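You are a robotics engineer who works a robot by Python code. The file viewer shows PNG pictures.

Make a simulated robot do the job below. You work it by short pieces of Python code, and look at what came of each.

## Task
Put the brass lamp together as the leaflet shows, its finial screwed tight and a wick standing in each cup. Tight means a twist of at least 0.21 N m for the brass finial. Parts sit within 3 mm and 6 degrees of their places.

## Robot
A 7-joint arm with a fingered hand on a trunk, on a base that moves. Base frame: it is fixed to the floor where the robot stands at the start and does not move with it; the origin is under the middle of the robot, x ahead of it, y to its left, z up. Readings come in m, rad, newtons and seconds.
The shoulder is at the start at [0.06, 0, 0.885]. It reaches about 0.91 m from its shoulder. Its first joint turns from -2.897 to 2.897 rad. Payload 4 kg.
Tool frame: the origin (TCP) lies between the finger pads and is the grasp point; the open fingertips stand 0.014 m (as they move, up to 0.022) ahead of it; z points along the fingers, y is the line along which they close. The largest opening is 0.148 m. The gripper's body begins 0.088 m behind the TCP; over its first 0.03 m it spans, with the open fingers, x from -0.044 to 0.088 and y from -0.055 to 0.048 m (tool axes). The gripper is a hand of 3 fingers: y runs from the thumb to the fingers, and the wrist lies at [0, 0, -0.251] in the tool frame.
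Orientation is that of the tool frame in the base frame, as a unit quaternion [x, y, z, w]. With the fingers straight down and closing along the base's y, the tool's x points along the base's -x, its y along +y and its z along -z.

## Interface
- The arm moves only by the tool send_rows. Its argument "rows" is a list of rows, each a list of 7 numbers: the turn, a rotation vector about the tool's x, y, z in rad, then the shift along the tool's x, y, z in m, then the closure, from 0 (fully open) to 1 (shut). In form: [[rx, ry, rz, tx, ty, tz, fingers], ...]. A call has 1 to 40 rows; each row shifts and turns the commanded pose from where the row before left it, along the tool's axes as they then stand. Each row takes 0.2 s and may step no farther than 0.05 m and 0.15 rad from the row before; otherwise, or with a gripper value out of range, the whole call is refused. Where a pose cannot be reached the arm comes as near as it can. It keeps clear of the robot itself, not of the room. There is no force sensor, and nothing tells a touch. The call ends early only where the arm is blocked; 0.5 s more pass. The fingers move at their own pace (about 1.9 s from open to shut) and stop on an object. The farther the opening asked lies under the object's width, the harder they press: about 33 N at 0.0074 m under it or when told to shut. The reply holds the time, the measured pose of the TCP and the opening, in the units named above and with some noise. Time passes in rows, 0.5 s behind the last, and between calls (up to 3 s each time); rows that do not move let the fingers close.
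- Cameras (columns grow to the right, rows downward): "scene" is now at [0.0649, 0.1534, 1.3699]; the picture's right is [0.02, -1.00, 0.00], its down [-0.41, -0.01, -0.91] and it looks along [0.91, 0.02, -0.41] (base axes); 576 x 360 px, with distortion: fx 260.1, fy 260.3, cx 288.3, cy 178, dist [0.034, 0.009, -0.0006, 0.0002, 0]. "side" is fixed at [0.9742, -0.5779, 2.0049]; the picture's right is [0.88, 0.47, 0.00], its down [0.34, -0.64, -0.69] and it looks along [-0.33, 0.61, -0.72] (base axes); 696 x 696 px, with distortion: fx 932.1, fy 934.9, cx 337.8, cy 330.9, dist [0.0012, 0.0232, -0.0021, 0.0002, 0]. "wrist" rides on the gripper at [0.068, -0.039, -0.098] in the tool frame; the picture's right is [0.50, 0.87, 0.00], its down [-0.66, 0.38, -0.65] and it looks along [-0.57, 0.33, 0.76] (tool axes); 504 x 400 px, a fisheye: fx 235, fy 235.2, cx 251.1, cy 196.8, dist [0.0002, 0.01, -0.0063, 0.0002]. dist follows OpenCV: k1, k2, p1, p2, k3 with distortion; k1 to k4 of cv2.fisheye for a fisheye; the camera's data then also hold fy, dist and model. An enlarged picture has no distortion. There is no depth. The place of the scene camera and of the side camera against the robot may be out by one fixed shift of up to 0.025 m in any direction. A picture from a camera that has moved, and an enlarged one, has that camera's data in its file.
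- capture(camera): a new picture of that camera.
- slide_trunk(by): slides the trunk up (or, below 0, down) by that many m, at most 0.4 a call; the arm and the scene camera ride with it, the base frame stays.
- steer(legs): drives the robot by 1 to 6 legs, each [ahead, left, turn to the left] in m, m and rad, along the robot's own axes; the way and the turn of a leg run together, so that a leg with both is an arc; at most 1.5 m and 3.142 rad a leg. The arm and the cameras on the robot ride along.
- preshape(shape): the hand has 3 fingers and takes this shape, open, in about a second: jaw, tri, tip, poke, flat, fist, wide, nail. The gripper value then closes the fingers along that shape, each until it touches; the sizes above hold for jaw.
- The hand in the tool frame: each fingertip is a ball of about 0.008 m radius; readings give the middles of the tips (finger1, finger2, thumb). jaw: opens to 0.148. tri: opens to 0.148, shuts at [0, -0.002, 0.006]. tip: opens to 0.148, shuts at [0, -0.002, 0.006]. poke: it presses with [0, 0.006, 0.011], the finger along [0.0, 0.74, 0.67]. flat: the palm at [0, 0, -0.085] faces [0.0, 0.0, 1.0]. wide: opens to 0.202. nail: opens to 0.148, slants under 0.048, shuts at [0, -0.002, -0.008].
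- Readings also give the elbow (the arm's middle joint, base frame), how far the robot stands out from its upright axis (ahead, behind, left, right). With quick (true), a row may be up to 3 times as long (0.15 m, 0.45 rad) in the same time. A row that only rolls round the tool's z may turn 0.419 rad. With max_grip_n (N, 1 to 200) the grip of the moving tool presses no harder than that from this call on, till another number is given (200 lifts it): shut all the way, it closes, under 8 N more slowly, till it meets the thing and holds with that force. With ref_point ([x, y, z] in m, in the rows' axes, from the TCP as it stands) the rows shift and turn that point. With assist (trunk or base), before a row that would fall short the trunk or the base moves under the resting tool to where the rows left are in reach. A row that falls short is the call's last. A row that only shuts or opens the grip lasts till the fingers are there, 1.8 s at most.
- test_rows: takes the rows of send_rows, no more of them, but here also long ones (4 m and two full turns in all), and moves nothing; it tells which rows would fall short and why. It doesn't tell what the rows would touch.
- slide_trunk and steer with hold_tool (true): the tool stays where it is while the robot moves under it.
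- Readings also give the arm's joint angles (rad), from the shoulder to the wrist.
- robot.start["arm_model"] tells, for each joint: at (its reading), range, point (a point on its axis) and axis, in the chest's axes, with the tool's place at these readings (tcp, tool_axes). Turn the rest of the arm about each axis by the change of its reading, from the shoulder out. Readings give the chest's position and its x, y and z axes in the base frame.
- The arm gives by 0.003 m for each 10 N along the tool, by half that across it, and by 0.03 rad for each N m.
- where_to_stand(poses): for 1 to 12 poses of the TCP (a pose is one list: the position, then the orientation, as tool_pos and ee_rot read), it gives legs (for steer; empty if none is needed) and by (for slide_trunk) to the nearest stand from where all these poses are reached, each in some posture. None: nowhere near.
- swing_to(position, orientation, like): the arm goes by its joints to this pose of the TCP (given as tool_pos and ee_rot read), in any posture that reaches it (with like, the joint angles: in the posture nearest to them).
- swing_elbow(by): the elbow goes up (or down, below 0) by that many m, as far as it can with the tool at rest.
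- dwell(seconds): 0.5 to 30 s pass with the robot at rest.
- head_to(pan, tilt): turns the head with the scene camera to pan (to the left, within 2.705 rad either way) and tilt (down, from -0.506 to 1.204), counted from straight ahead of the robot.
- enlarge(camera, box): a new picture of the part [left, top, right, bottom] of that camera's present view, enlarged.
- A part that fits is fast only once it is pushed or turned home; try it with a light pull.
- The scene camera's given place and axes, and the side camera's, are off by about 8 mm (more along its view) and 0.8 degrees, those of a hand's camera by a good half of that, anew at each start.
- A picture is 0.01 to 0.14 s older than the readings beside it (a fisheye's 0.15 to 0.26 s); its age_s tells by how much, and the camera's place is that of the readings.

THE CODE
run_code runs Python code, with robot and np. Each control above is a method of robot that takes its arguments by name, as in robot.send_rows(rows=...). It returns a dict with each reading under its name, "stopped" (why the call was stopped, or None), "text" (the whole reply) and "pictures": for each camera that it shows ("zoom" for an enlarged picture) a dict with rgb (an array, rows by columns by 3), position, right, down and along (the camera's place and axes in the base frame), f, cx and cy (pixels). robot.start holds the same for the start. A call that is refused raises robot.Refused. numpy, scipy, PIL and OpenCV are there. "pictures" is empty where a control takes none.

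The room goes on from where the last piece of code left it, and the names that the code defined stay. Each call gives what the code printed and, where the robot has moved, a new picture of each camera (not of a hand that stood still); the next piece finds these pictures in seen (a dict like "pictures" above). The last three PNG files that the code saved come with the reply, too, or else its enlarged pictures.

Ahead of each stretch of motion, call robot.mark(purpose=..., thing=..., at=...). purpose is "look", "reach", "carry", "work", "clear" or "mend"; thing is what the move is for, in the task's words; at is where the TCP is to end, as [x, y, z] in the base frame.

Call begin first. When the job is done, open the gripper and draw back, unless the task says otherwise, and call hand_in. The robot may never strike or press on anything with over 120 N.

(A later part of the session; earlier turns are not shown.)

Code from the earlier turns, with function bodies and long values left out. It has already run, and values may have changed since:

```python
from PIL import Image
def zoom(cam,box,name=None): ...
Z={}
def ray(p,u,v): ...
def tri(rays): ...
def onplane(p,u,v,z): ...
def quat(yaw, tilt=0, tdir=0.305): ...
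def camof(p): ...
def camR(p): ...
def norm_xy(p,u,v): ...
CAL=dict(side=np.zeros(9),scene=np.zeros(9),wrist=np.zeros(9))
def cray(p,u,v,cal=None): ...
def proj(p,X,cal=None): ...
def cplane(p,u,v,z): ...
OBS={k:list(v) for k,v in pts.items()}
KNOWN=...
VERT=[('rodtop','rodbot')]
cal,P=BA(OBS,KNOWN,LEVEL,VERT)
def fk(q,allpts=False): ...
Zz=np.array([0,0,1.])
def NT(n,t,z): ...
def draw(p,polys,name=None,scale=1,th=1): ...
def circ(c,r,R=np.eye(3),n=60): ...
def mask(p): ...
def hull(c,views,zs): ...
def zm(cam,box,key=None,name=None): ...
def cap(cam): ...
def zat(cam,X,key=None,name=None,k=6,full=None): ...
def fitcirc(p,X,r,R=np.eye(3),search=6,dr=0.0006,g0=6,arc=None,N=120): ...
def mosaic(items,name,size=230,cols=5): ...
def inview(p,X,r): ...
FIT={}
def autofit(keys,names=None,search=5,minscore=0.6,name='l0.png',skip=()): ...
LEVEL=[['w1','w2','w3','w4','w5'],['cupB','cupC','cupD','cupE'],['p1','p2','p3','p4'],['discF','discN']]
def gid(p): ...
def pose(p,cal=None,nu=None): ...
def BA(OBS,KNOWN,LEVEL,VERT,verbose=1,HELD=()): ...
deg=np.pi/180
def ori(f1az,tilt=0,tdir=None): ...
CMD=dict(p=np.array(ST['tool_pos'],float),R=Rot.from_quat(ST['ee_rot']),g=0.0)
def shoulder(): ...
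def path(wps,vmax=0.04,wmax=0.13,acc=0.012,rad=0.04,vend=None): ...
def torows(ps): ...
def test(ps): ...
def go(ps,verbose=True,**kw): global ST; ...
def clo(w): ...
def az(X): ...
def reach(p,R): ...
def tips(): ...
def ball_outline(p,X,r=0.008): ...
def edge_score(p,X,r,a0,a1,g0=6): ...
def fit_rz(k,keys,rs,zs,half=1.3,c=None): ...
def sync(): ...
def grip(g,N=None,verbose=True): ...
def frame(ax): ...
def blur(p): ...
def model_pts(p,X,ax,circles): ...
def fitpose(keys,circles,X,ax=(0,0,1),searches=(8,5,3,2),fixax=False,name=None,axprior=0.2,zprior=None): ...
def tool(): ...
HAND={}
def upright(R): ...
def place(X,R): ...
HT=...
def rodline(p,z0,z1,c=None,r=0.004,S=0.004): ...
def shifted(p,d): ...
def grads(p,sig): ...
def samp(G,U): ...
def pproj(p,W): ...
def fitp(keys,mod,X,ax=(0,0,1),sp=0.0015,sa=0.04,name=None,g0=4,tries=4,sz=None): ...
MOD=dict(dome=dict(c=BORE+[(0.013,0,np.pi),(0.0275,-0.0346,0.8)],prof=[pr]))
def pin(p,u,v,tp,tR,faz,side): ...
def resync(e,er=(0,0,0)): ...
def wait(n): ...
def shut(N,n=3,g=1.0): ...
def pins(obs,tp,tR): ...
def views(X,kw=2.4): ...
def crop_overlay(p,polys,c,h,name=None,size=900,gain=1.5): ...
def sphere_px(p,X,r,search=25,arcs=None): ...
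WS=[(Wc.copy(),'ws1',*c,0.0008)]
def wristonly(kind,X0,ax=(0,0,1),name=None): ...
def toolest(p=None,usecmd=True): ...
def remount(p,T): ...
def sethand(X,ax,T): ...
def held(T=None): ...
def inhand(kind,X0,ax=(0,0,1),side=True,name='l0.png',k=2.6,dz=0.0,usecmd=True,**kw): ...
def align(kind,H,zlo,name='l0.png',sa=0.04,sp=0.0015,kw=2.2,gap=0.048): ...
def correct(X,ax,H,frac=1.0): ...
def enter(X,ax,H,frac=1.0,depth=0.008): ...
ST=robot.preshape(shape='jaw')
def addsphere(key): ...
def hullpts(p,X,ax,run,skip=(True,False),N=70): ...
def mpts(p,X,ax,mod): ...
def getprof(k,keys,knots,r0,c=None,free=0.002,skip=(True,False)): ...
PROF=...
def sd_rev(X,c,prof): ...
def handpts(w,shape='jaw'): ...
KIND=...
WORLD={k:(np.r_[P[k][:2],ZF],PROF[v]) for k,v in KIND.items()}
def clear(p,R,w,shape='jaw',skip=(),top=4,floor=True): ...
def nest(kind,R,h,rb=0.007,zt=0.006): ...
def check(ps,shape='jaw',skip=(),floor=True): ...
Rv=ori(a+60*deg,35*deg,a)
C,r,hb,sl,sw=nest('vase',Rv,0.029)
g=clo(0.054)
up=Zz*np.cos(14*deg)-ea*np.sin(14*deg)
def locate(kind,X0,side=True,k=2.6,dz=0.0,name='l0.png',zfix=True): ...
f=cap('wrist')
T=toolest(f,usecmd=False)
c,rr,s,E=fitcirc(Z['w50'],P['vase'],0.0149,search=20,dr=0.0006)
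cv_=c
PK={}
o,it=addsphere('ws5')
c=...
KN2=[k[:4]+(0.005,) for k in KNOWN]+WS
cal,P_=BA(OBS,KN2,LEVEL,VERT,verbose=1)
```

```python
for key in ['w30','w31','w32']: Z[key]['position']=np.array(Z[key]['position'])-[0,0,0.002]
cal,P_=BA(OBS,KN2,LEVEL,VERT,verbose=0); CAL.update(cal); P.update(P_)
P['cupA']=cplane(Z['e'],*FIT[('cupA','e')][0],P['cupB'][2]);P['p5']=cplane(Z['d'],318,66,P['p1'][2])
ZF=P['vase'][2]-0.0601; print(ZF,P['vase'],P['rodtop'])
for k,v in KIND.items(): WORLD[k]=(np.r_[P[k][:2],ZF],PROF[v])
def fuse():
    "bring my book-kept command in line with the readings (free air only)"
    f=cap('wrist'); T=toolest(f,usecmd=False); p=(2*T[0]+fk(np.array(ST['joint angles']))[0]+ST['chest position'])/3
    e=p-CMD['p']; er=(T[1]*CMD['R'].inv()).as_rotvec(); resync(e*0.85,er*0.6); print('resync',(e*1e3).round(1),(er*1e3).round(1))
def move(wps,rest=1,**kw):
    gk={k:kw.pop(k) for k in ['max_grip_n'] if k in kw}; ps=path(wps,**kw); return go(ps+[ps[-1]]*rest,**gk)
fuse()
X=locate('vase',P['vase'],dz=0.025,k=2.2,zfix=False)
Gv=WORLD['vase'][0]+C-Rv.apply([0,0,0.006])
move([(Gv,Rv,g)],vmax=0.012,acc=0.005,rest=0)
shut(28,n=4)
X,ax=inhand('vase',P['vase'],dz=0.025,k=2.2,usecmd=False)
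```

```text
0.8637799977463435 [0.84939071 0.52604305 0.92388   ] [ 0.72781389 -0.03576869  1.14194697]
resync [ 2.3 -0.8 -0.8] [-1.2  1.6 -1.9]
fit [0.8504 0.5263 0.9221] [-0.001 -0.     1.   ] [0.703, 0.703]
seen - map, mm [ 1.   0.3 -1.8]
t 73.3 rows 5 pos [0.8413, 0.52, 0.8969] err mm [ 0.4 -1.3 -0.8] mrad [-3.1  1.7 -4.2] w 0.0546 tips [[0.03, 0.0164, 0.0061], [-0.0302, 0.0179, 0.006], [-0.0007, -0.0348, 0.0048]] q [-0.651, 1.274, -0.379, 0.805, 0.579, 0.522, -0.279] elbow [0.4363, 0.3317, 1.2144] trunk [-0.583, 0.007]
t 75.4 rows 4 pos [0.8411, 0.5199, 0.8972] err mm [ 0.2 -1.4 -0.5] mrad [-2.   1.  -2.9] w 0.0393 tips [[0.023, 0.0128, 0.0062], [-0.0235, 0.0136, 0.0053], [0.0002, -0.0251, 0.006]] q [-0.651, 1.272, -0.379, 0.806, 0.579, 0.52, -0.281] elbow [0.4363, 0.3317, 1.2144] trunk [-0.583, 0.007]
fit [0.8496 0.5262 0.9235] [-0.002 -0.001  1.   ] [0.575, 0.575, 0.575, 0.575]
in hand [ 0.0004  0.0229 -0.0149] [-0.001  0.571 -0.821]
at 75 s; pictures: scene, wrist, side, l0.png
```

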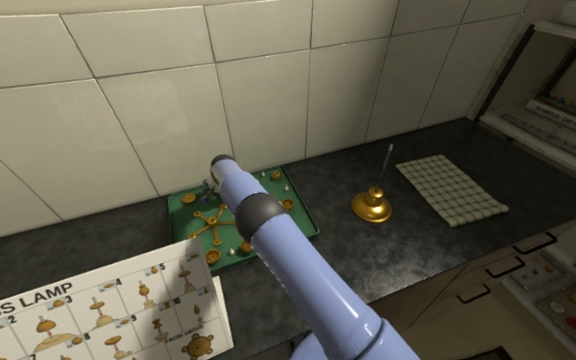

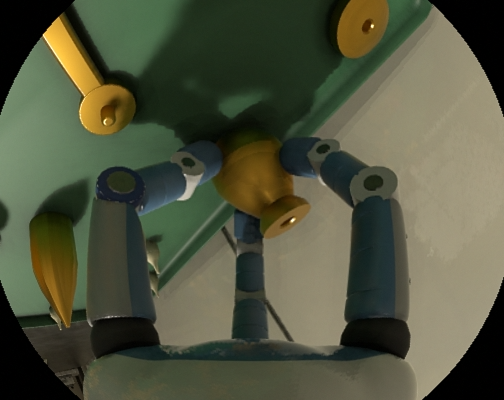

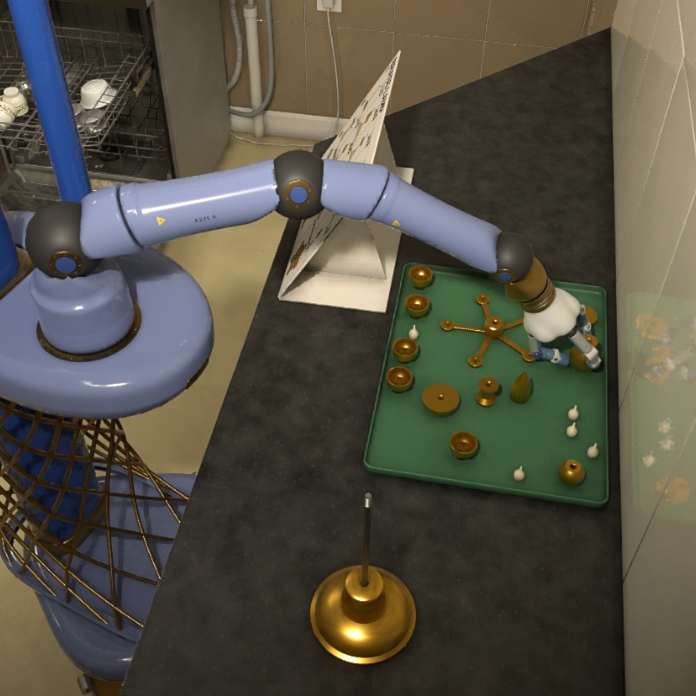

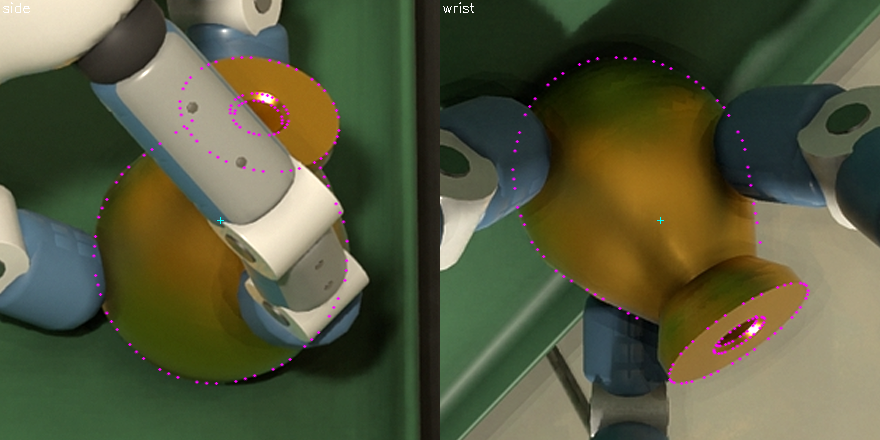

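```python
robot.mark(purpose="carry", thing="vase (step 4)", at=[0.728,-0.036,0.98])
move([(CMD['p']+up*0.035,Rv,1.0)],vmax=0.010,acc=0.004)
X,ax=inhand('vase',*held(),dz=0.025,k=2.2,usecmd=False,sp=0.003,sa=0.08)
```

```text
t 77.3 rows 7 pos [0.8317, 0.5175, 0.9313] err mm [-1.8  0.3 -0.4] mrad [ 2.5 -0.1 -1.1] w 0.0038 tips [[0.0098, 0.0063, 0.0062], [-0.0102, 0.0047, 0.0054], [-0.0002, -0.0087, 0.0068]] q [-0.665, 1.176, -0.372, 0.899, 0.569, 0.525, -0.295] elbow [0.423, 0.3301, 1.2464] trunk [-0.583, 0.007]
fit [0.8463 0.5106 0.9228] [-0.021 -0.364  0.931] [0.448, 0.434, 0.401, 0.326]
in hand [-0.0137  0.0017  0.0127] [-0.306  0.375 -0.875]
at 77 s; pictures: scene, wrist, side, l0.png
```

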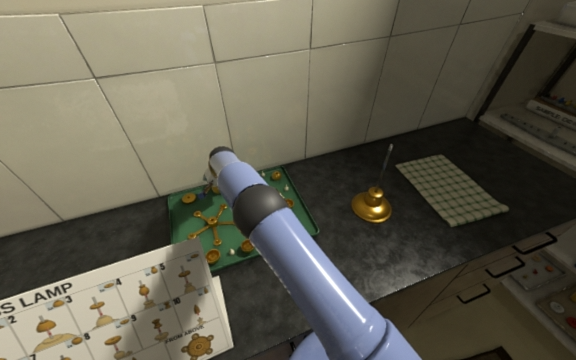

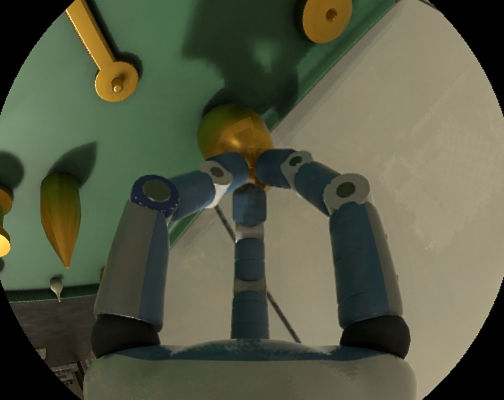

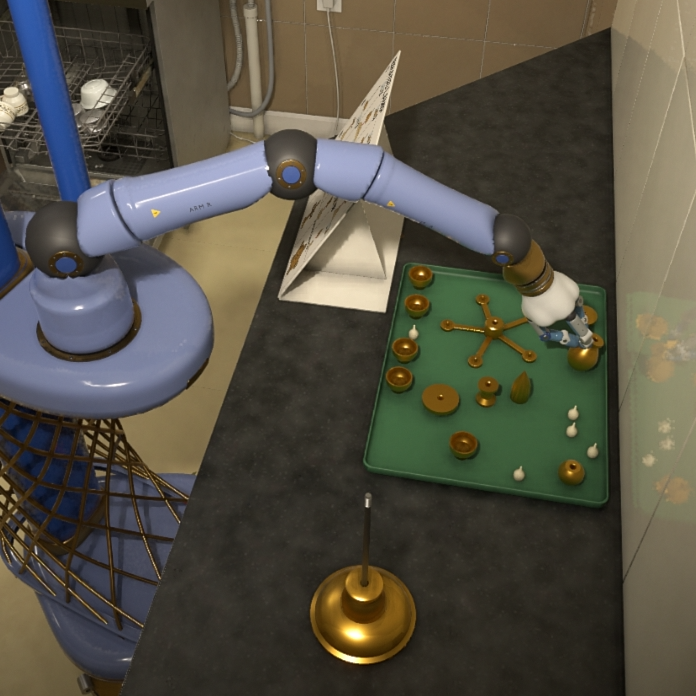

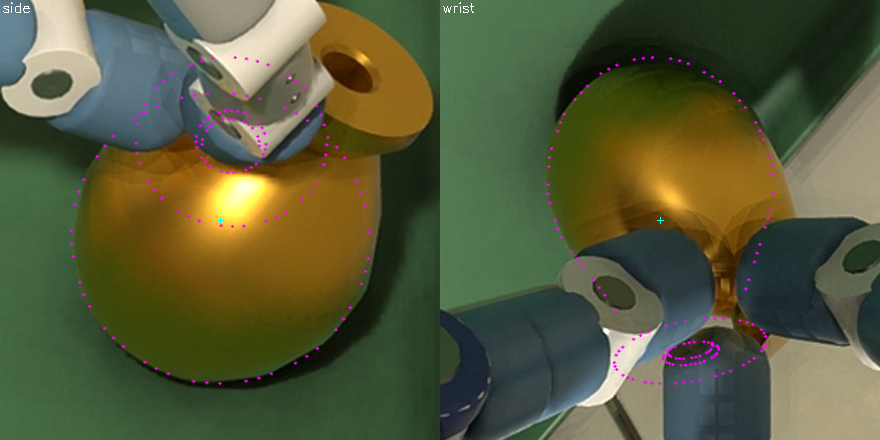

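```python
f=cap('wrist'); print(f['age_s'])
zat('side',P['vase'],'t9','l0.png',k=6);zat('wrist',P['vase']-[0,0,0.02],'w45','l1.png',k=2.6,full=f);zat('scene',P['vase'],'s31','l2.png');
```

```text
0.195
at 77 s; pictures: l0.png, l1.png, l2.png
```

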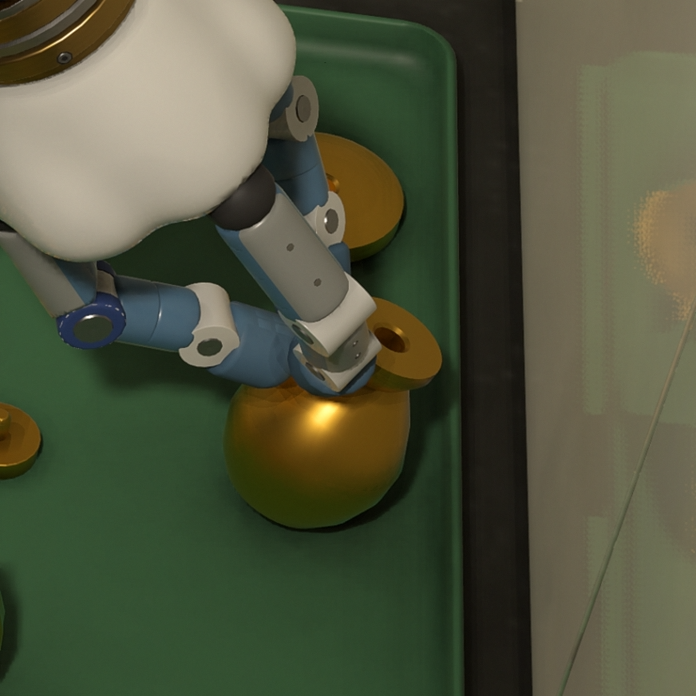

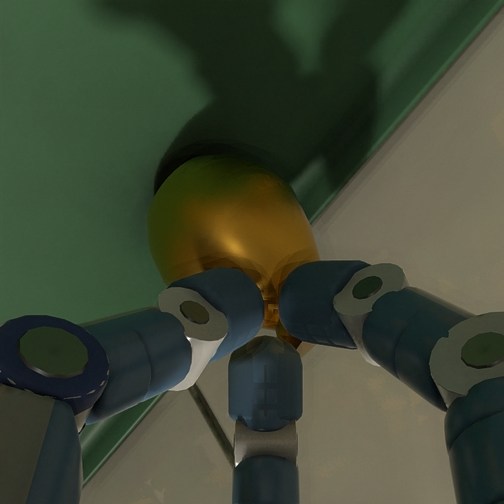

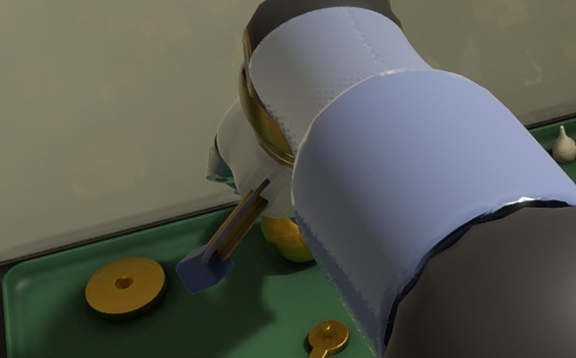

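```python
def rodslice(p,name=None): pass
T=toolest(f,usecmd=False); w=remount(Z['w45'],T)
best=None
for ax0 in [(0.3,0.1,0.95),(0.3,-0.1,0.95),(0.2,0.2,0.95)]:
    ax0=np.array(ax0)/np.linalg.norm(ax0); X0=cplane(Z['t9'],391,340,0.924)
    X,ax=fitp(['t9',w],MOD['vase'],X0,ax0,sp=0.003,sa=0.08,name='l0.png',tries=3)
print(np.degrees(np.arccos(ax[2])),np.degrees(np.arctan2(ax[1],ax[0])),X-ax*0.06, tips())
```

```text
fit [0.8589 0.5351 0.9233] [0.281 0.235 0.93 ] [0.491, 0.491, 0.491]
fit [0.8589 0.534  0.9244] [0.282 0.206 0.937] [0.492, 0.492, 0.438]
fit [0.8589 0.5351 0.9233] [0.281 0.235 0.93 ] [0.491, 0.491, 0.491]
21.502447620608102 39.93041494078809 [0.84207326 0.52097646 0.86749007] [[0.83457359 0.5303007  0.92986659]
 [0.84272124 0.51195071 0.92955994]
 [0.82897624 0.51578705 0.92073511]]
at 77 s; pictures: l0.png
```

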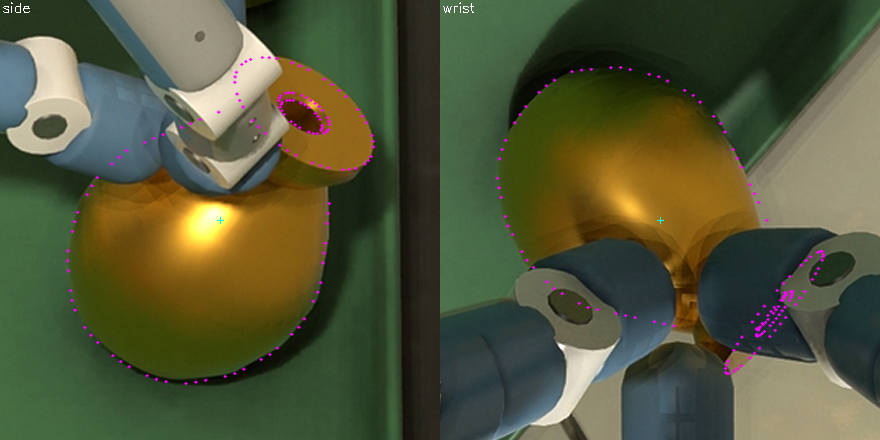

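```python
robot.mark(purpose="mend", thing="vase (step 4)", at=[0.80,0.495,0.94])
e2=np.array([np.cos(36*deg),np.sin(36*deg),0])
move([(CMD['p']-e2*0.034+[0,0,0.004],Rv,1.0)],vmax=0.006,acc=0.003,rest=2)
zat('side',P['vase'],'t9','l1.png',k=6)
w=zat('wrist',P['vase']-[0,0,0.02],'w45','l2.png',k=2.6); w=remount(w,toolest(w))
X,ax=fitp(['t9',w],MOD['vase'],[0.842,0.521,0.924],sp=0.004,sa=0.05,name='l0.png',tries=4)
```

```text
t 79.7 rows 10 pos [0.8057, 0.4983, 0.936] err mm [-0.3  1.1  0.3] mrad [ 2.5 -0.1 -1.1] w 0.0002 tips [[0.0049, 0.0041, 0.0059], [-0.0054, 0.0041, 0.0065], [0.0, -0.0052, 0.0063]] q [-0.681, 1.042, -0.337, 1.159, 0.637, 0.408, -0.426] elbow [0.4085, 0.3269, 1.2891] trunk [-0.583, 0.007]
fit [0.8417 0.5215 0.9232] [-0.006 -0.001  1.   ] [0.589, 0.589, 0.589, 0.589]
at 80 s; pictures: scene, wrist, side, l1.png, l2.png, l0.png
```

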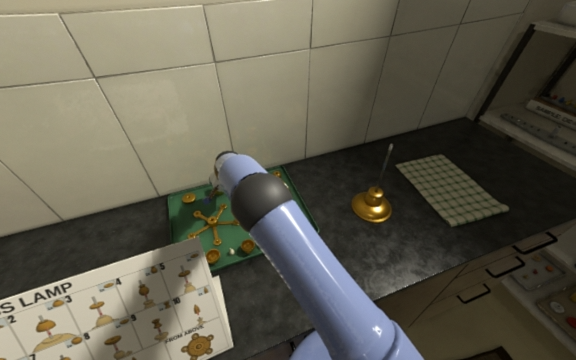

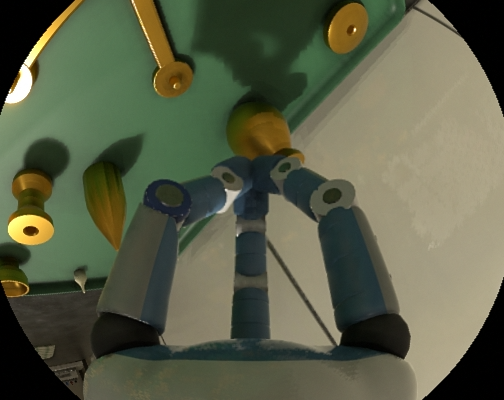

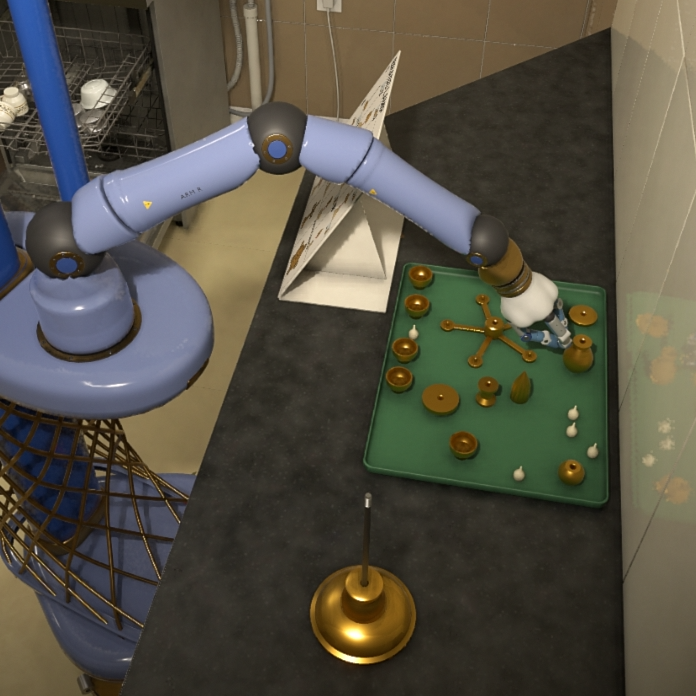

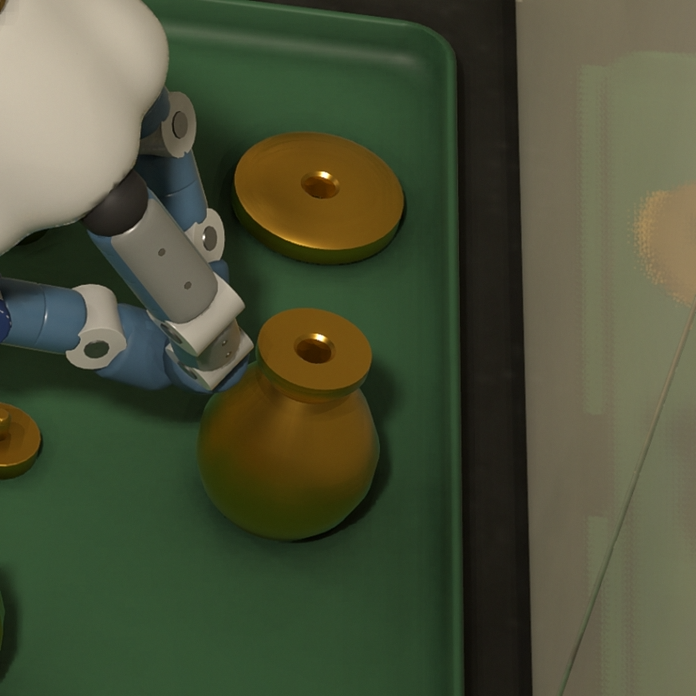

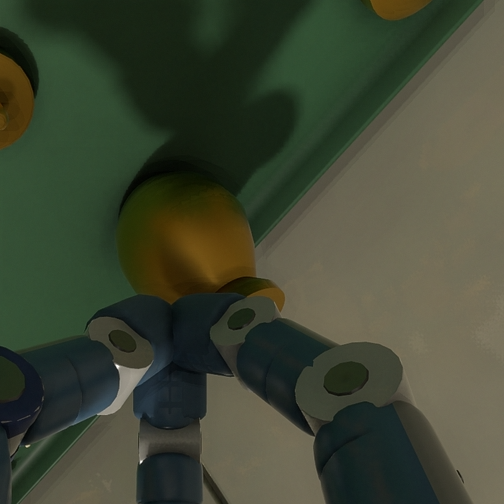

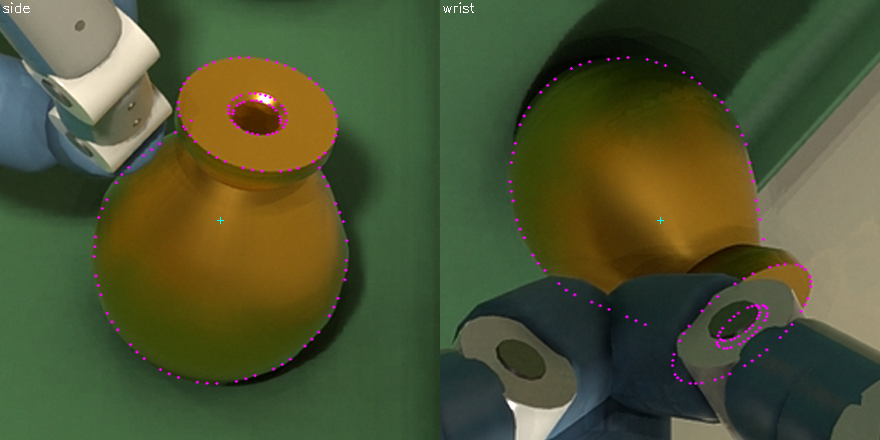

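```python
P['vase']=cplane(Z['t9'],*fitcirc(Z['t9'],X,0.0149,search=4,dr=0)[0],P['vase'][2]); print(P['vase']); WORLD['vase']=(np.r_[P['vase'][:2],ZF],PROF['vase'])
a=az(P['vase']); ea=np.array([np.cos(a),np.sin(a),0])
for off in (0,30):
 for tl in (29.5,31):
  Rv=ori(a+off*deg,tl*deg,a)
  for h in (0.017,0.019,0.021,0.023):
    C,r,hb,sl,sw=nest('vase',Rv,h,rb=0.0055);G=WORLD['vase'][0]+C-Rv.apply([0,0,0.006])
    print(off,tl,h,(C*1e3).round(1),round(r*1e3,1),'ball h',(hb*1e3).round(1),'slope tool',sl.round(),'world',sw.round(),'reach',reach(G,Rv).round(3),clear(G,Rv,0.054,top=3))
```

```text
[0.84179988 0.52083773 0.92388   ]
0 29.5 0.017 [ 1.6  0.9 17. ] 29.2 ball h [31.4  9.8  9.8] slope tool [-1. -6. -6.] world [ 29. -20. -20.] reach 0.657 [('floor', 0.4, 'f2.0'), ('vase', 3.2, 'f2.0'), ('wall', 15.5, 'f1.1')]
0 29.5 0.019 [ 0.5  0.3 19. ] 29.4 ball h [33.5 11.8 11.8] slope tool [-1. -5. -5.] world [ 29. -20. -20.] reach 0.655 [('floor', 2.4, 'f2.0'), ('vase', 3.1, 'f2.0'), ('wall', 16.7, 'f1.1')]
0 29.5 0.021 [-0.4 -0.2 21. ] 29.4 ball h [35.5 13.8 13.8] slope tool [-1.  7.  7.] world [29. -7. -7.] reach 0.654 [('vase', 3.1, 'th.0'), ('floor', 4.4, 'f2.0'), ('wall', 17.8, 'f1.1')]
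0 29.5 0.023 [-1.2 -0.7 23. ] 29.2 ball h [37.4 15.8 15.8] slope tool [-1.  8.  8.] world [29. -7. -7.] reach 0.653 [('vase', 3.3, 'th.0'), ('floor', 6.4, 'f2.0'), ('wall', 18.7, 'f1.1')]
0 31 0.017 [ 1.7  0.9 17. ] 29.2 ball h [32.   9.5  9.5] slope tool [-2. -6. -6.] world [ 29. -20. -20.] reach 0.651 [('floor', -0.0, 'f2.0'), ('vase', 3.3, 'f2.0'), ('wall', 16.4, 'f1.1')]
0 31 0.019 [ 0.5  0.3 19. ] 29.4 ball h [34.1 11.4 11.4] slope tool [-2. -5. -5.] world [ 29. -20. -20.] reach 0.65 [('floor', 2.0, 'f2.0'), ('vase', 3.1, 'f2.0'), ('wall', 17.7, 'f1.1')]
0 31 0.021 [-0.5 -0.3 21. ] 29.4 ball h [36.2 13.4 13.4] slope tool [-2.  8.  8.] world [29. -7. -7.] reach 0.648 [('vase', 3.0, 'th.0'), ('floor', 4.0, 'f2.0'), ('wall', 18.8, 'f1.1')]
0 31 0.023 [-1.2 -0.7 23. ] 29.2 ball h [38.1 15.5 15.5] slope tool [-2.  9.  9.] world [29. -7. -7.] reach 0.647 [('vase', 3.2, 'th.0'), ('floor', 6.0, 'f2.0'), ('wall', 19.7, 'f1.1')]
30 29.5 0.017 [ 1.2  1.1 17. ] 29.4 ball h [29.6 17.   4.4] slope tool [-9. -7. -3.] world [ 16.  -7. -28.] reach 0.656 [('floor', -5.9, 'th.0'), ('vase', 3.0, 'f2.0'), ('p2', 7.1, 'th.1')]
30 29.5 0.019 [ 0.4  0.4 19. ] 29.5 ball h [31.6 19.   6.4] slope tool [ 3. -6.  5.] world [ 29.  -7. -20.] reach 0.655 [('floor', -3.9, 'th.0'), ('vase', 3.0, 'f2.0'), ('p2', 7.4, 'th.1')]
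30 29.5 0.021 [-0.5 -0.3 21. ] 29.4 ball h [33.6 21.   8.4] slope tool [4. 1. 6.] world [ 29.   0. -20.] reach 0.654 [('floor', -1.9, 'th.0'), ('vase', 3.0, 'th.0'), ('p2', 8.0, 'th.1')]
30 29.5 0.023 [-1.4 -0.8 23. ] 29.2 ball h [35.5 23.  10.5] slope tool [4. 9. 6.] world [ 29.   9. -20.] reach 0.653 [('floor', 0.1, 'th.0'), ('vase', 3.2, 'f2.0'), ('p2', 8.5, 'th.1')]
30 31 0.017 [ 1.3  1.2 17. ] 29.4 ball h [30.1 17.   3.9] slope tool [-4. -7. -8.] world [ 23.  -7. -34.] reach 0.651 [('floor', -6.6, 'th.0'), ('vase', 3.0, 'f2.0'), ('p2', 6.5, 'th.1')]
30 31 0.019 [ 0.3  0.4 19. ] 29.5 ball h [32.2 19.   5.8] slope tool [ 2. -6.  6.] world [ 29.  -7. -20.] reach 0.649 [('floor', -4.6, 'th.0'), ('vase', 3.0, 'th.0'), ('p2', 6.6, 'th.1')]
30 31 0.021 [-0.5 -0.3 21. ] 29.4 ball h [34.1 21.   7.9] slope tool [2. 1. 7.] world [ 29.   0. -20.] reach 0.648 [('floor', -2.6, 'th.0'), ('vase', 3.0, 'th.0'), ('p2', 7.1, 'th.1')]
30 31 0.023 [-1.5 -0.8 23. ] 29.2 ball h [36. 23. 10.] slope tool [3. 9. 7.] world [ 29.   9. -20.] reach 0.647 [('floor', -0.6, 'th.0'), ('vase', 3.2, 'f2.0'), ('p2', 7.9, 'th.1')]
at 80 s; pictures: none, as the robot has not moved
```

```python
Rv=ori(a,30*deg,a); C,r,hb,sl,sw=nest('vase',Rv,0.0188,rb=0.0055); Gv=WORLD['vase'][0]+C-Rv.apply([0,0,0.006]); g=clo(0.055)
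up=Zz*np.cos(6*deg)-ea*np.sin(6*deg)
fuse()
p0=CMD['p'].copy()
ps=path([(p0+[0.002,0,0.035],ori(a+35*deg,33*deg,a),clo(0.03)),(Gv+up*0.075,ori(a+5*deg,30*deg,a),g),(Gv+up*0.03,Rv,g)],acc=0.007,vmax=0.02,rad=0.03)
ps2=[(Gv+up*s,Rv,g) for s in np.linspace(0.03,0,7)]
check(ps+ps2); print([clear(p,R,0.055,top=1) for p,R,_ in ps+ps2]); r=test(ps+ps2)
```

```text
resync [-0.5  0.9  0. ] [ 2.   0.8 -1.1]
rows 19 reach 0.6534 [('floor', (1.9, 'f2.0', 18)), ('vase', (2.6, 'f2.0', 16)), ('wall', (16.6, 'f1.1', 18)), ('rim', (19.7, 'f1.0', 18)), ('fin', (41.1, 'f2.1', 13))]
[[('vase', 23.9, 'f1.0')], [('vase', 32.0, 'f1.0')], [('vase', 40.8, 'f1.0')], [('vase', 43.1, 'th.0')], [('vase', 39.4, 'th.0')], [('vase', 33.7, 'th.0')], [('vase', 28.5, 'th.0')], [('vase', 24.3, 'th.0')], [('vase', 17.6, 'th.0')], [('vase', 13.4, 'th.0')], [('vase', 9.3, 'f1.0')], [('vase', 6.8, 'f1.0')], [('vase', 6.8, 'f1.0')], [('vase', 5.9, 'f1.0')], [('vase', 4.2, 'f2.0')], [('vase', 3.2, 'f2.0')], [('vase', 2.6, 'f2.0')], [('vase', 2.9, 'f2.0')], [('floor', 1.9, 'f2.0')]]
every row is in reach
fingertips at the last pose, as now bent (base frame): [[0.847, 0.523, 0.886], [0.843, 0.515, 0.882], [0.838, 0.524, 0.882]]
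at 80 s; pictures: scene, wrist, side
```

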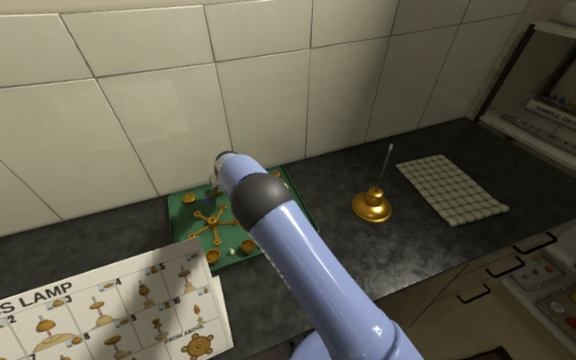

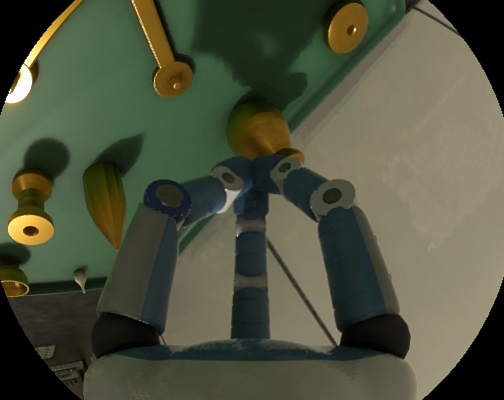

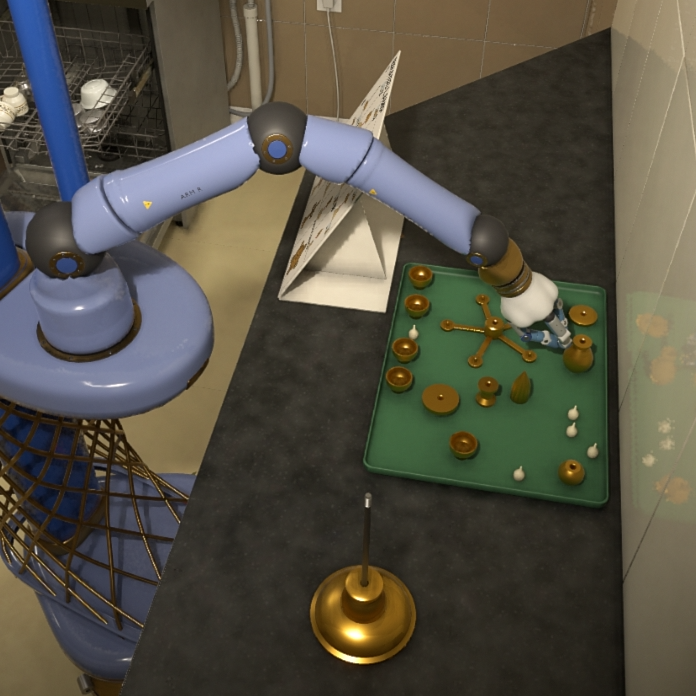

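```python
robot.mark(purpose="mend", thing="vase (step 4)", at=list(map(float,Gv)))
go(ps+[ps[-1]],max_grip_n=200)
fuse()
X=locate('vase',P['vase'],dz=0.025,k=2.2,zfix=False,name='l1.png')
assert np.linalg.norm(X-P['vase'])<0.004
move([(Gv,Rv,g)],vmax=0.010,acc=0.005,rest=0)
shut(33,n=3)
X,ax=inhand('vase',P['vase'],dz=0.025,k=2.2,usecmd=False)
```

```text
t 82.7 rows 13 pos [0.8352, 0.5175, 0.9179] err mm [-1.9 -0.7  0.3] mrad [-2.9  5.1  0.8] w 0.0559 tips [[0.0309, 0.018, 0.005], [-0.0313, 0.0187, 0.0061], [-0.0005, -0.0359, 0.0062]] q [-0.698, 1.319, -0.623, 0.675, 0.775, 0.764, 0.768] elbow [0.4293, 0.3408, 1.2045] trunk [-0.583, 0.007]
resync [-2.  -1.  -0.5] [-2.8  4.3  0.6]
fit [0.8425 0.5206 0.9223] [ 0.    -0.002  1.   ] [0.695, 0.695]
seen - map, mm [ 0.7 -0.2 -1.6]
t 83.9 rows 5 pos [0.8414, 0.5223, 0.8894] err mm [1.6 2.6 1.6] mrad [ 3.3 -5.5  0.1] w 0.056 tips [[0.0309, 0.018, 0.005], [-0.0313, 0.0187, 0.0061], [0.0001, -0.0351, 0.0063]] q [-0.672, 1.403, -0.618, 0.581, 0.773, 0.744, 0.798] elbow [0.4397, 0.3373, 1.1746] trunk [-0.583, 0.007]
t 86.0 rows 3 pos [0.8417, 0.5217, 0.8878] err mm [1.9 2.  0. ] mrad [ 3.3 -5.5  0.1] w 0.0439 tips [[0.0219, 0.0123, 0.0043], [-0.0262, 0.0159, 0.0052], [-0.0006, -0.0274, 0.004]] q [-0.67, 1.407, -0.618, 0.572, 0.771, 0.749, 0.803] elbow [0.4383, 0.3351, 1.1739] trunk [-0.583, 0.007]
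fit [0.841  0.5191 0.9257] [-0.    -0.017  1.   ] [0.684, 0.684, 0.684, 0.684]
in hand [ 0.0137  0.0104 -0.0331] [ 0.425  0.261 -0.867]
at 86 s; pictures: scene, wrist, side, l1.png, l0.png
```

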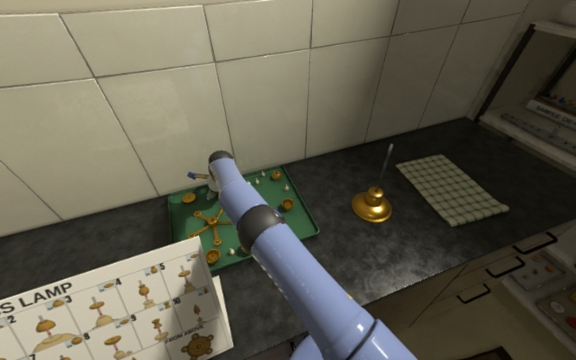

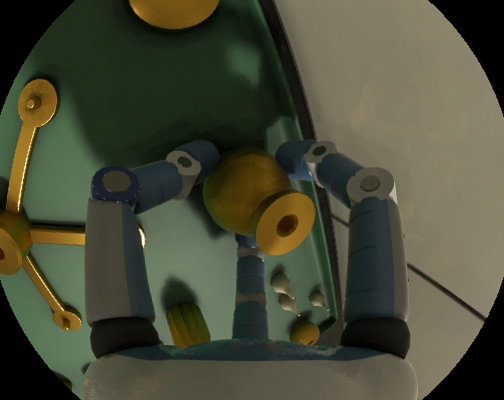

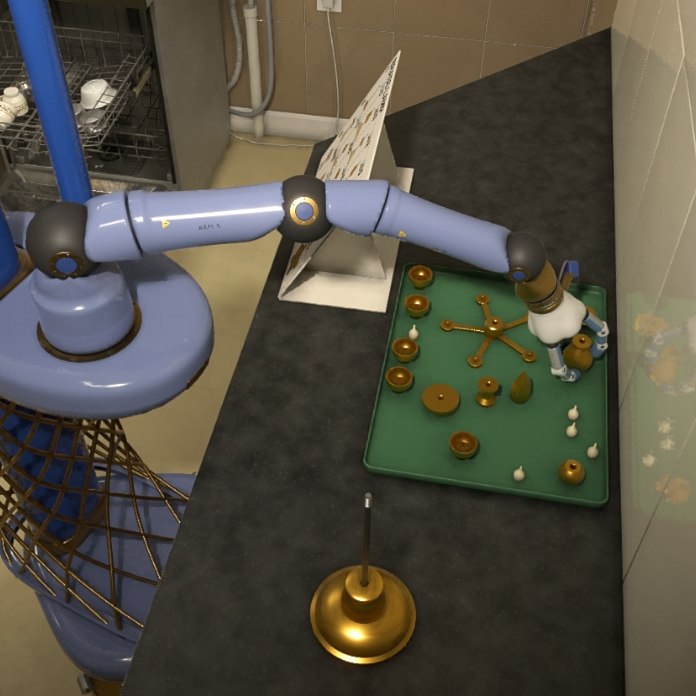

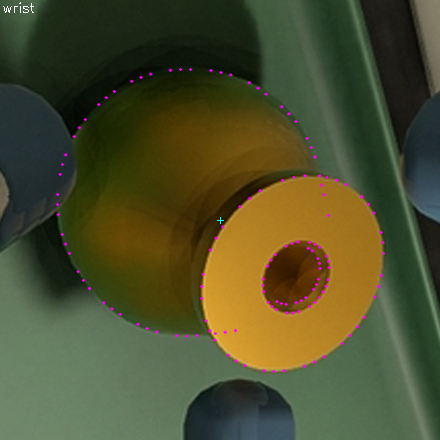

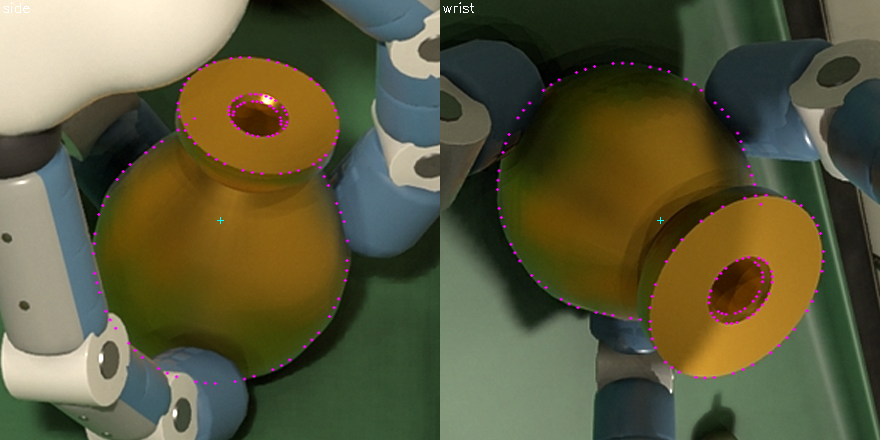

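```python
robot.mark(purpose="carry", thing="vase (step 4)", at=[0.728,-0.036,1.07])
resync([0.0012,0.0012,0.0003],[0.002,-0.003,0])
move([(CMD['p']+up*0.022,Rv,1.0)],vmax=0.008,acc=0.004)
X,ax=inhand('vase',*held(),dz=0.025,k=2.2,usecmd=False,sp=0.003,sa=0.08)
```

```text
t 87.3 rows 6 pos [0.8382, 0.5196, 0.9121] err mm [-0.8 -0.2  2.1] mrad [-2.2  0.3 -0.4] w 0.0438 tips [[0.0219, 0.0123, 0.0043], [-0.0262, 0.0159, 0.0052], [-0.0006, -0.0274, 0.004]] q [-0.682, 1.349, -0.618, 0.621, 0.761, 0.773, 0.792] elbow [0.4316, 0.3364, 1.1946] trunk [-0.583, 0.007]
fit [0.8384 0.5163 0.9496] [ 0.008 -0.012  1.   ] [0.689, 0.689, 0.689, 0.689]
in hand [ 0.0132  0.0108 -0.0327] [ 0.424  0.262 -0.867]
at 87 s; pictures: scene, wrist, side, l0.png
```

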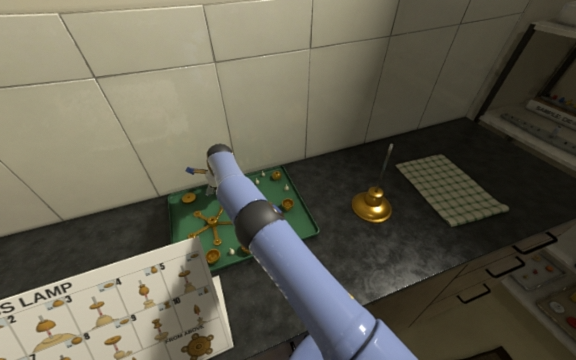

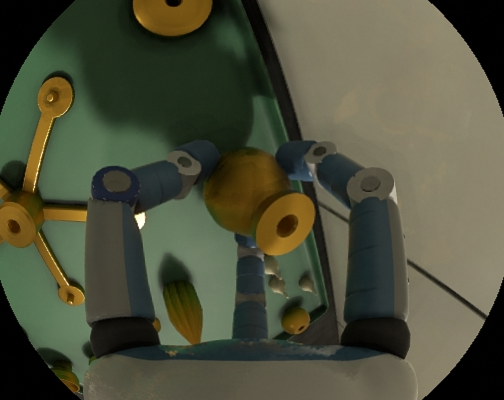

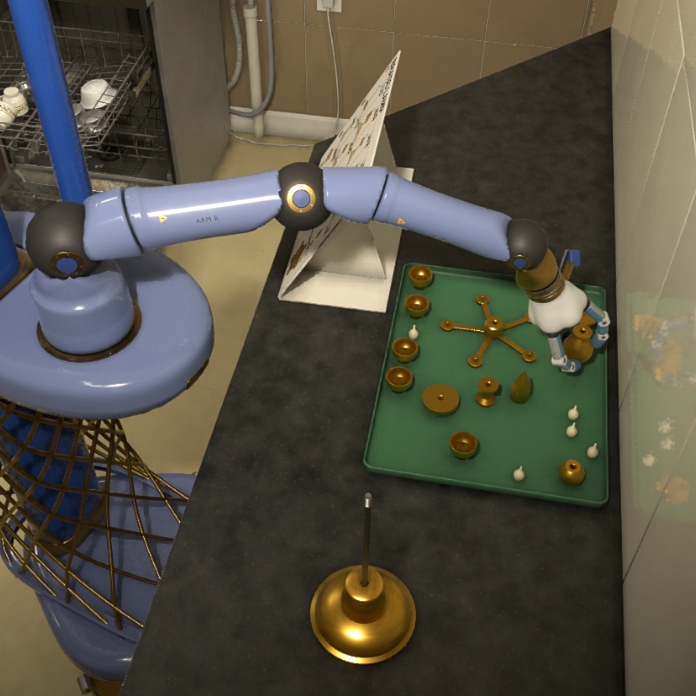

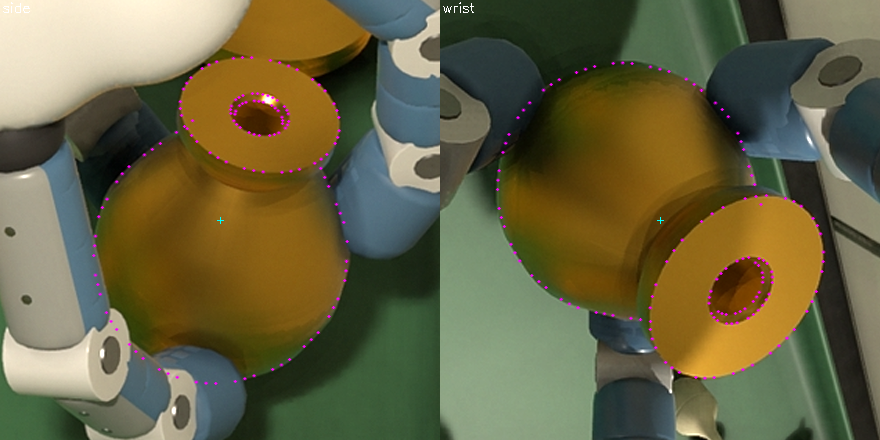

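```python
ph=-25*deg; p1,R1=place(P['rodtop']+[0,0,HT['vase']+0.012],ori(ph,30*deg,ph))
p0=CMD['p'].copy()
ps=path([(p0+up*0.09,upright(Rv),1.0,0.025),(np.array([0.76,0.15,p1[2]]),upright(ori(0,30*deg,0)),1.0),(p1,R1,1.0)],vmax=0.04,acc=0.007,rad=0.08)
check(ps,skip=['vase']); r=test(ps); assert 'every row' in r['text']
del WORLD['vase']
go(ps+[ps[-1]])
X,ax,d=align('vase',HT['vase'],0.96,kw=2.0)
```

```text
rows 24 reach 0.6507 [('rod', (20.7, 'f2.0', 22)), ('wall', (35.7, 'f1.1', 0)), ('floor', (37.1, 'th.0', 0)), ('rim', (46.0, 'f1.0', 0)), ('p2', (52.8, 'th.1', 0))]
every row is in reach
fingertips at the last pose, as now bent (base frame): [[0.751, -0.044, 1.186], [0.708, -0.055, 1.166], [0.731, -0.009, 1.167]]
t 93.5 rows 25 pos [0.7294, -0.0343, 1.1773] err mm [-0.9  0.2  0.1] mrad [2.5 3.8 2. ] w 0.0437 tips [[0.02, 0.0121, 0.0048], [-0.0262, 0.0159, 0.0052], [-0.0006, -0.0274, 0.004]] q [-0.483, 0.581, -1.117, 1.494, 0.651, 0.888, 0.763] elbow [0.3534, 0.2072, 1.4199] trunk [-0.583, 0.007]
rod in wrist [0.54 0.9  2.3 ] in side [ 0.44 -0.1   0.1 ]
fit [ 0.7251 -0.0351  1.2142] [ 0.002 -0.015  1.   ] [0.655, 0.655, 0.655, 0.652]
rod top - bore mouth, mm [  2.8  -1.6 -12.3]  pred [ 0.7274 -0.0357  1.2138]
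in hand [ 0.0112  0.0106 -0.0342] [ 0.421  0.276 -0.864]
at 93 s; pictures: scene, wrist, side, l0.png
```

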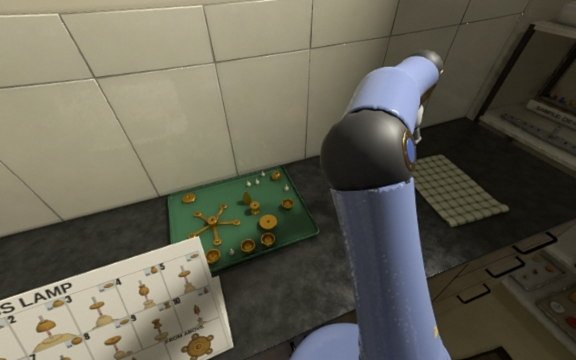

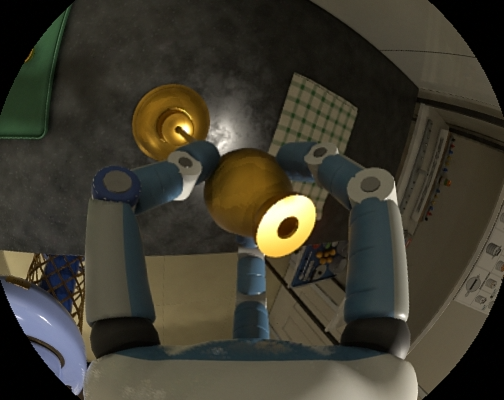

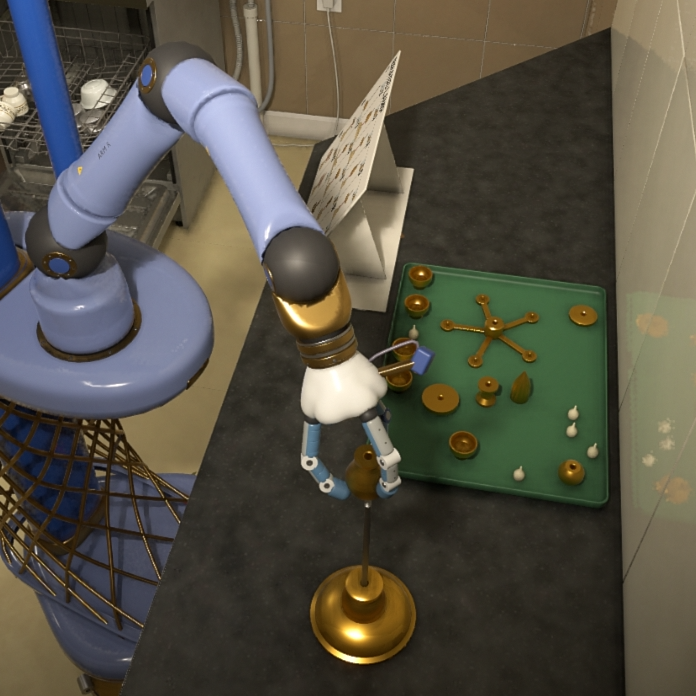

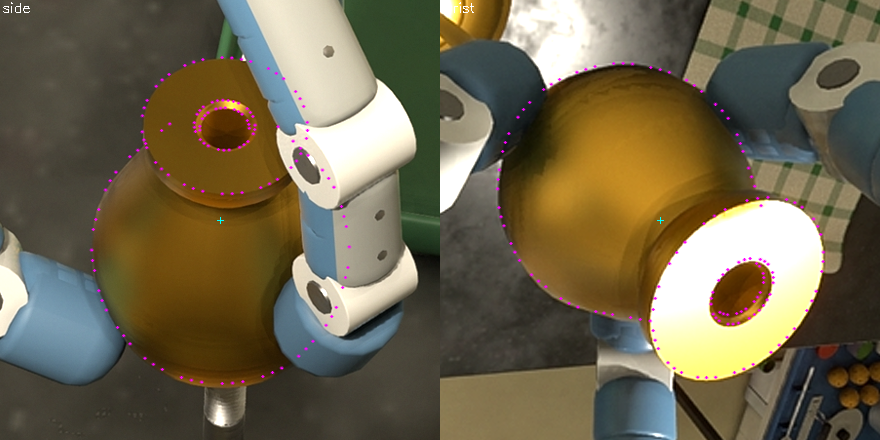

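```python
SHAPE='jaw'
def visible(p,Xs,kind=None,margin=0.005):
    o,_=pose(p);T=toolest();H,lab=handpts(max(ST['width']-0.003,0),SHAPE);m=np.array([not l.startswith('cam') for l in lab]) if p['cam']=='wrist' else np.ones(len(lab),bool)
    if p['cam']=='wrist': m&=np.array([l!='palm' and l!='wrist' for l in lab])
    C=T[0]+T[1].apply(H[m,:3]);r=H[m,3]+0.002
    if kind:
        Xh,axh=held();pr=np.array(PROF[kind]);Ht=pr[-1,1]
        for h in np.linspace(0,Ht,8):
            rr=np.interp(h,pr[:,1],pr[:,0]);ring=circ(Xh-axh*(Ht-h),max(rr-0.004,0.001),frame(axh),24);C=np.vstack([C,ring,Xh-axh*(Ht-h)]);r=np.r_[r,np.full(24,0.004),min(rr,0.006)]
    out=[]
    for X in Xs:
        d=X-o;L=np.linalg.norm(d);d=d/L;t=(C-o)@d;dist=np.linalg.norm(C-o-t[:,None]*d,axis=1);out.append(not((t>0.02)&(t<L)&(dist<r+margin*t/L)).any())
    return np.array(out)
def align(kind,H,zlo,name='l0.png',sa=0.04,sp=0.0015,kw=2.2,pk=None):
    Xh,axh=held(); s,w=views(Xh-axh*H*0.5,kw); T=toolest(w); w=remount(w,T)
    zs=np.arange(zlo,P['rodtop'][2]-0.004,0.004); Xs=np.c_[np.tile(P['rodtop'][:2],(len(zs),1)),zs]
    v=visible(w,Xs,pk or kind); n=np.argmin(v) if not v.all() else len(v); top=zs[max(n-1,1)]
    wr=remount(zat('wrist',np.r_[P['rodtop'][:2],(zlo+2*top)/3],k=3.5),T)
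    b,l=rodline(wr,zlo,top,S=0.003); off=b[2]*0.7+b[1]*0.3
    print('rod in wrist to z',round(top,3),np.round(np.array(b)*[1,1e3,1e3],2))
    if b[0]<0.55: off=0
    X,ax=fitp([s,shifted(w,-l*off)],MOD[kind],Xh,axh,name=name,sa=sa,sp=sp)
    d=P['rodtop']-(X-ax*H); print('rod top - bore mouth, mm',(d*1e3).round(1),' pred',Xh.round(4)); sethand(X,ax,T); return X,ax,d
HAND.update(h=np.array([0.0132,0.0108,-0.0327]),a=np.array([0.424,0.262,-0.867]))
X,ax,d=align('vase',HT['vase'],0.955,kw=2.0)
p=Z['vs']; crop_overlay(p,[(circ(X-ax*0.06,0.016,frame(ax)),(255,0,255)),(circ(P['rodtop'],0.003),(0,255,255)),(circ(P['rodtop']-[0,0,0.01],0.004),(0,255,255))],proj(p,P['rodtop']+[0,0,0.01]),150,'l1.png',size=700);
```

```text
rod in wrist to z 0.991 [0.96 1.1  1.1 ]
fit [ 0.7256 -0.0352  1.2145] [-0.004  0.003  1.   ] [0.664, 0.664, 0.664, 0.664]
rod top - bore mouth, mm [  2.   -0.4 -12.6]  pred [ 0.7275 -0.0357  1.2138]
in hand [ 0.0117  0.0108 -0.0342] [ 0.419  0.258 -0.871]
at 93 s; pictures: l0.png, l1.png
```

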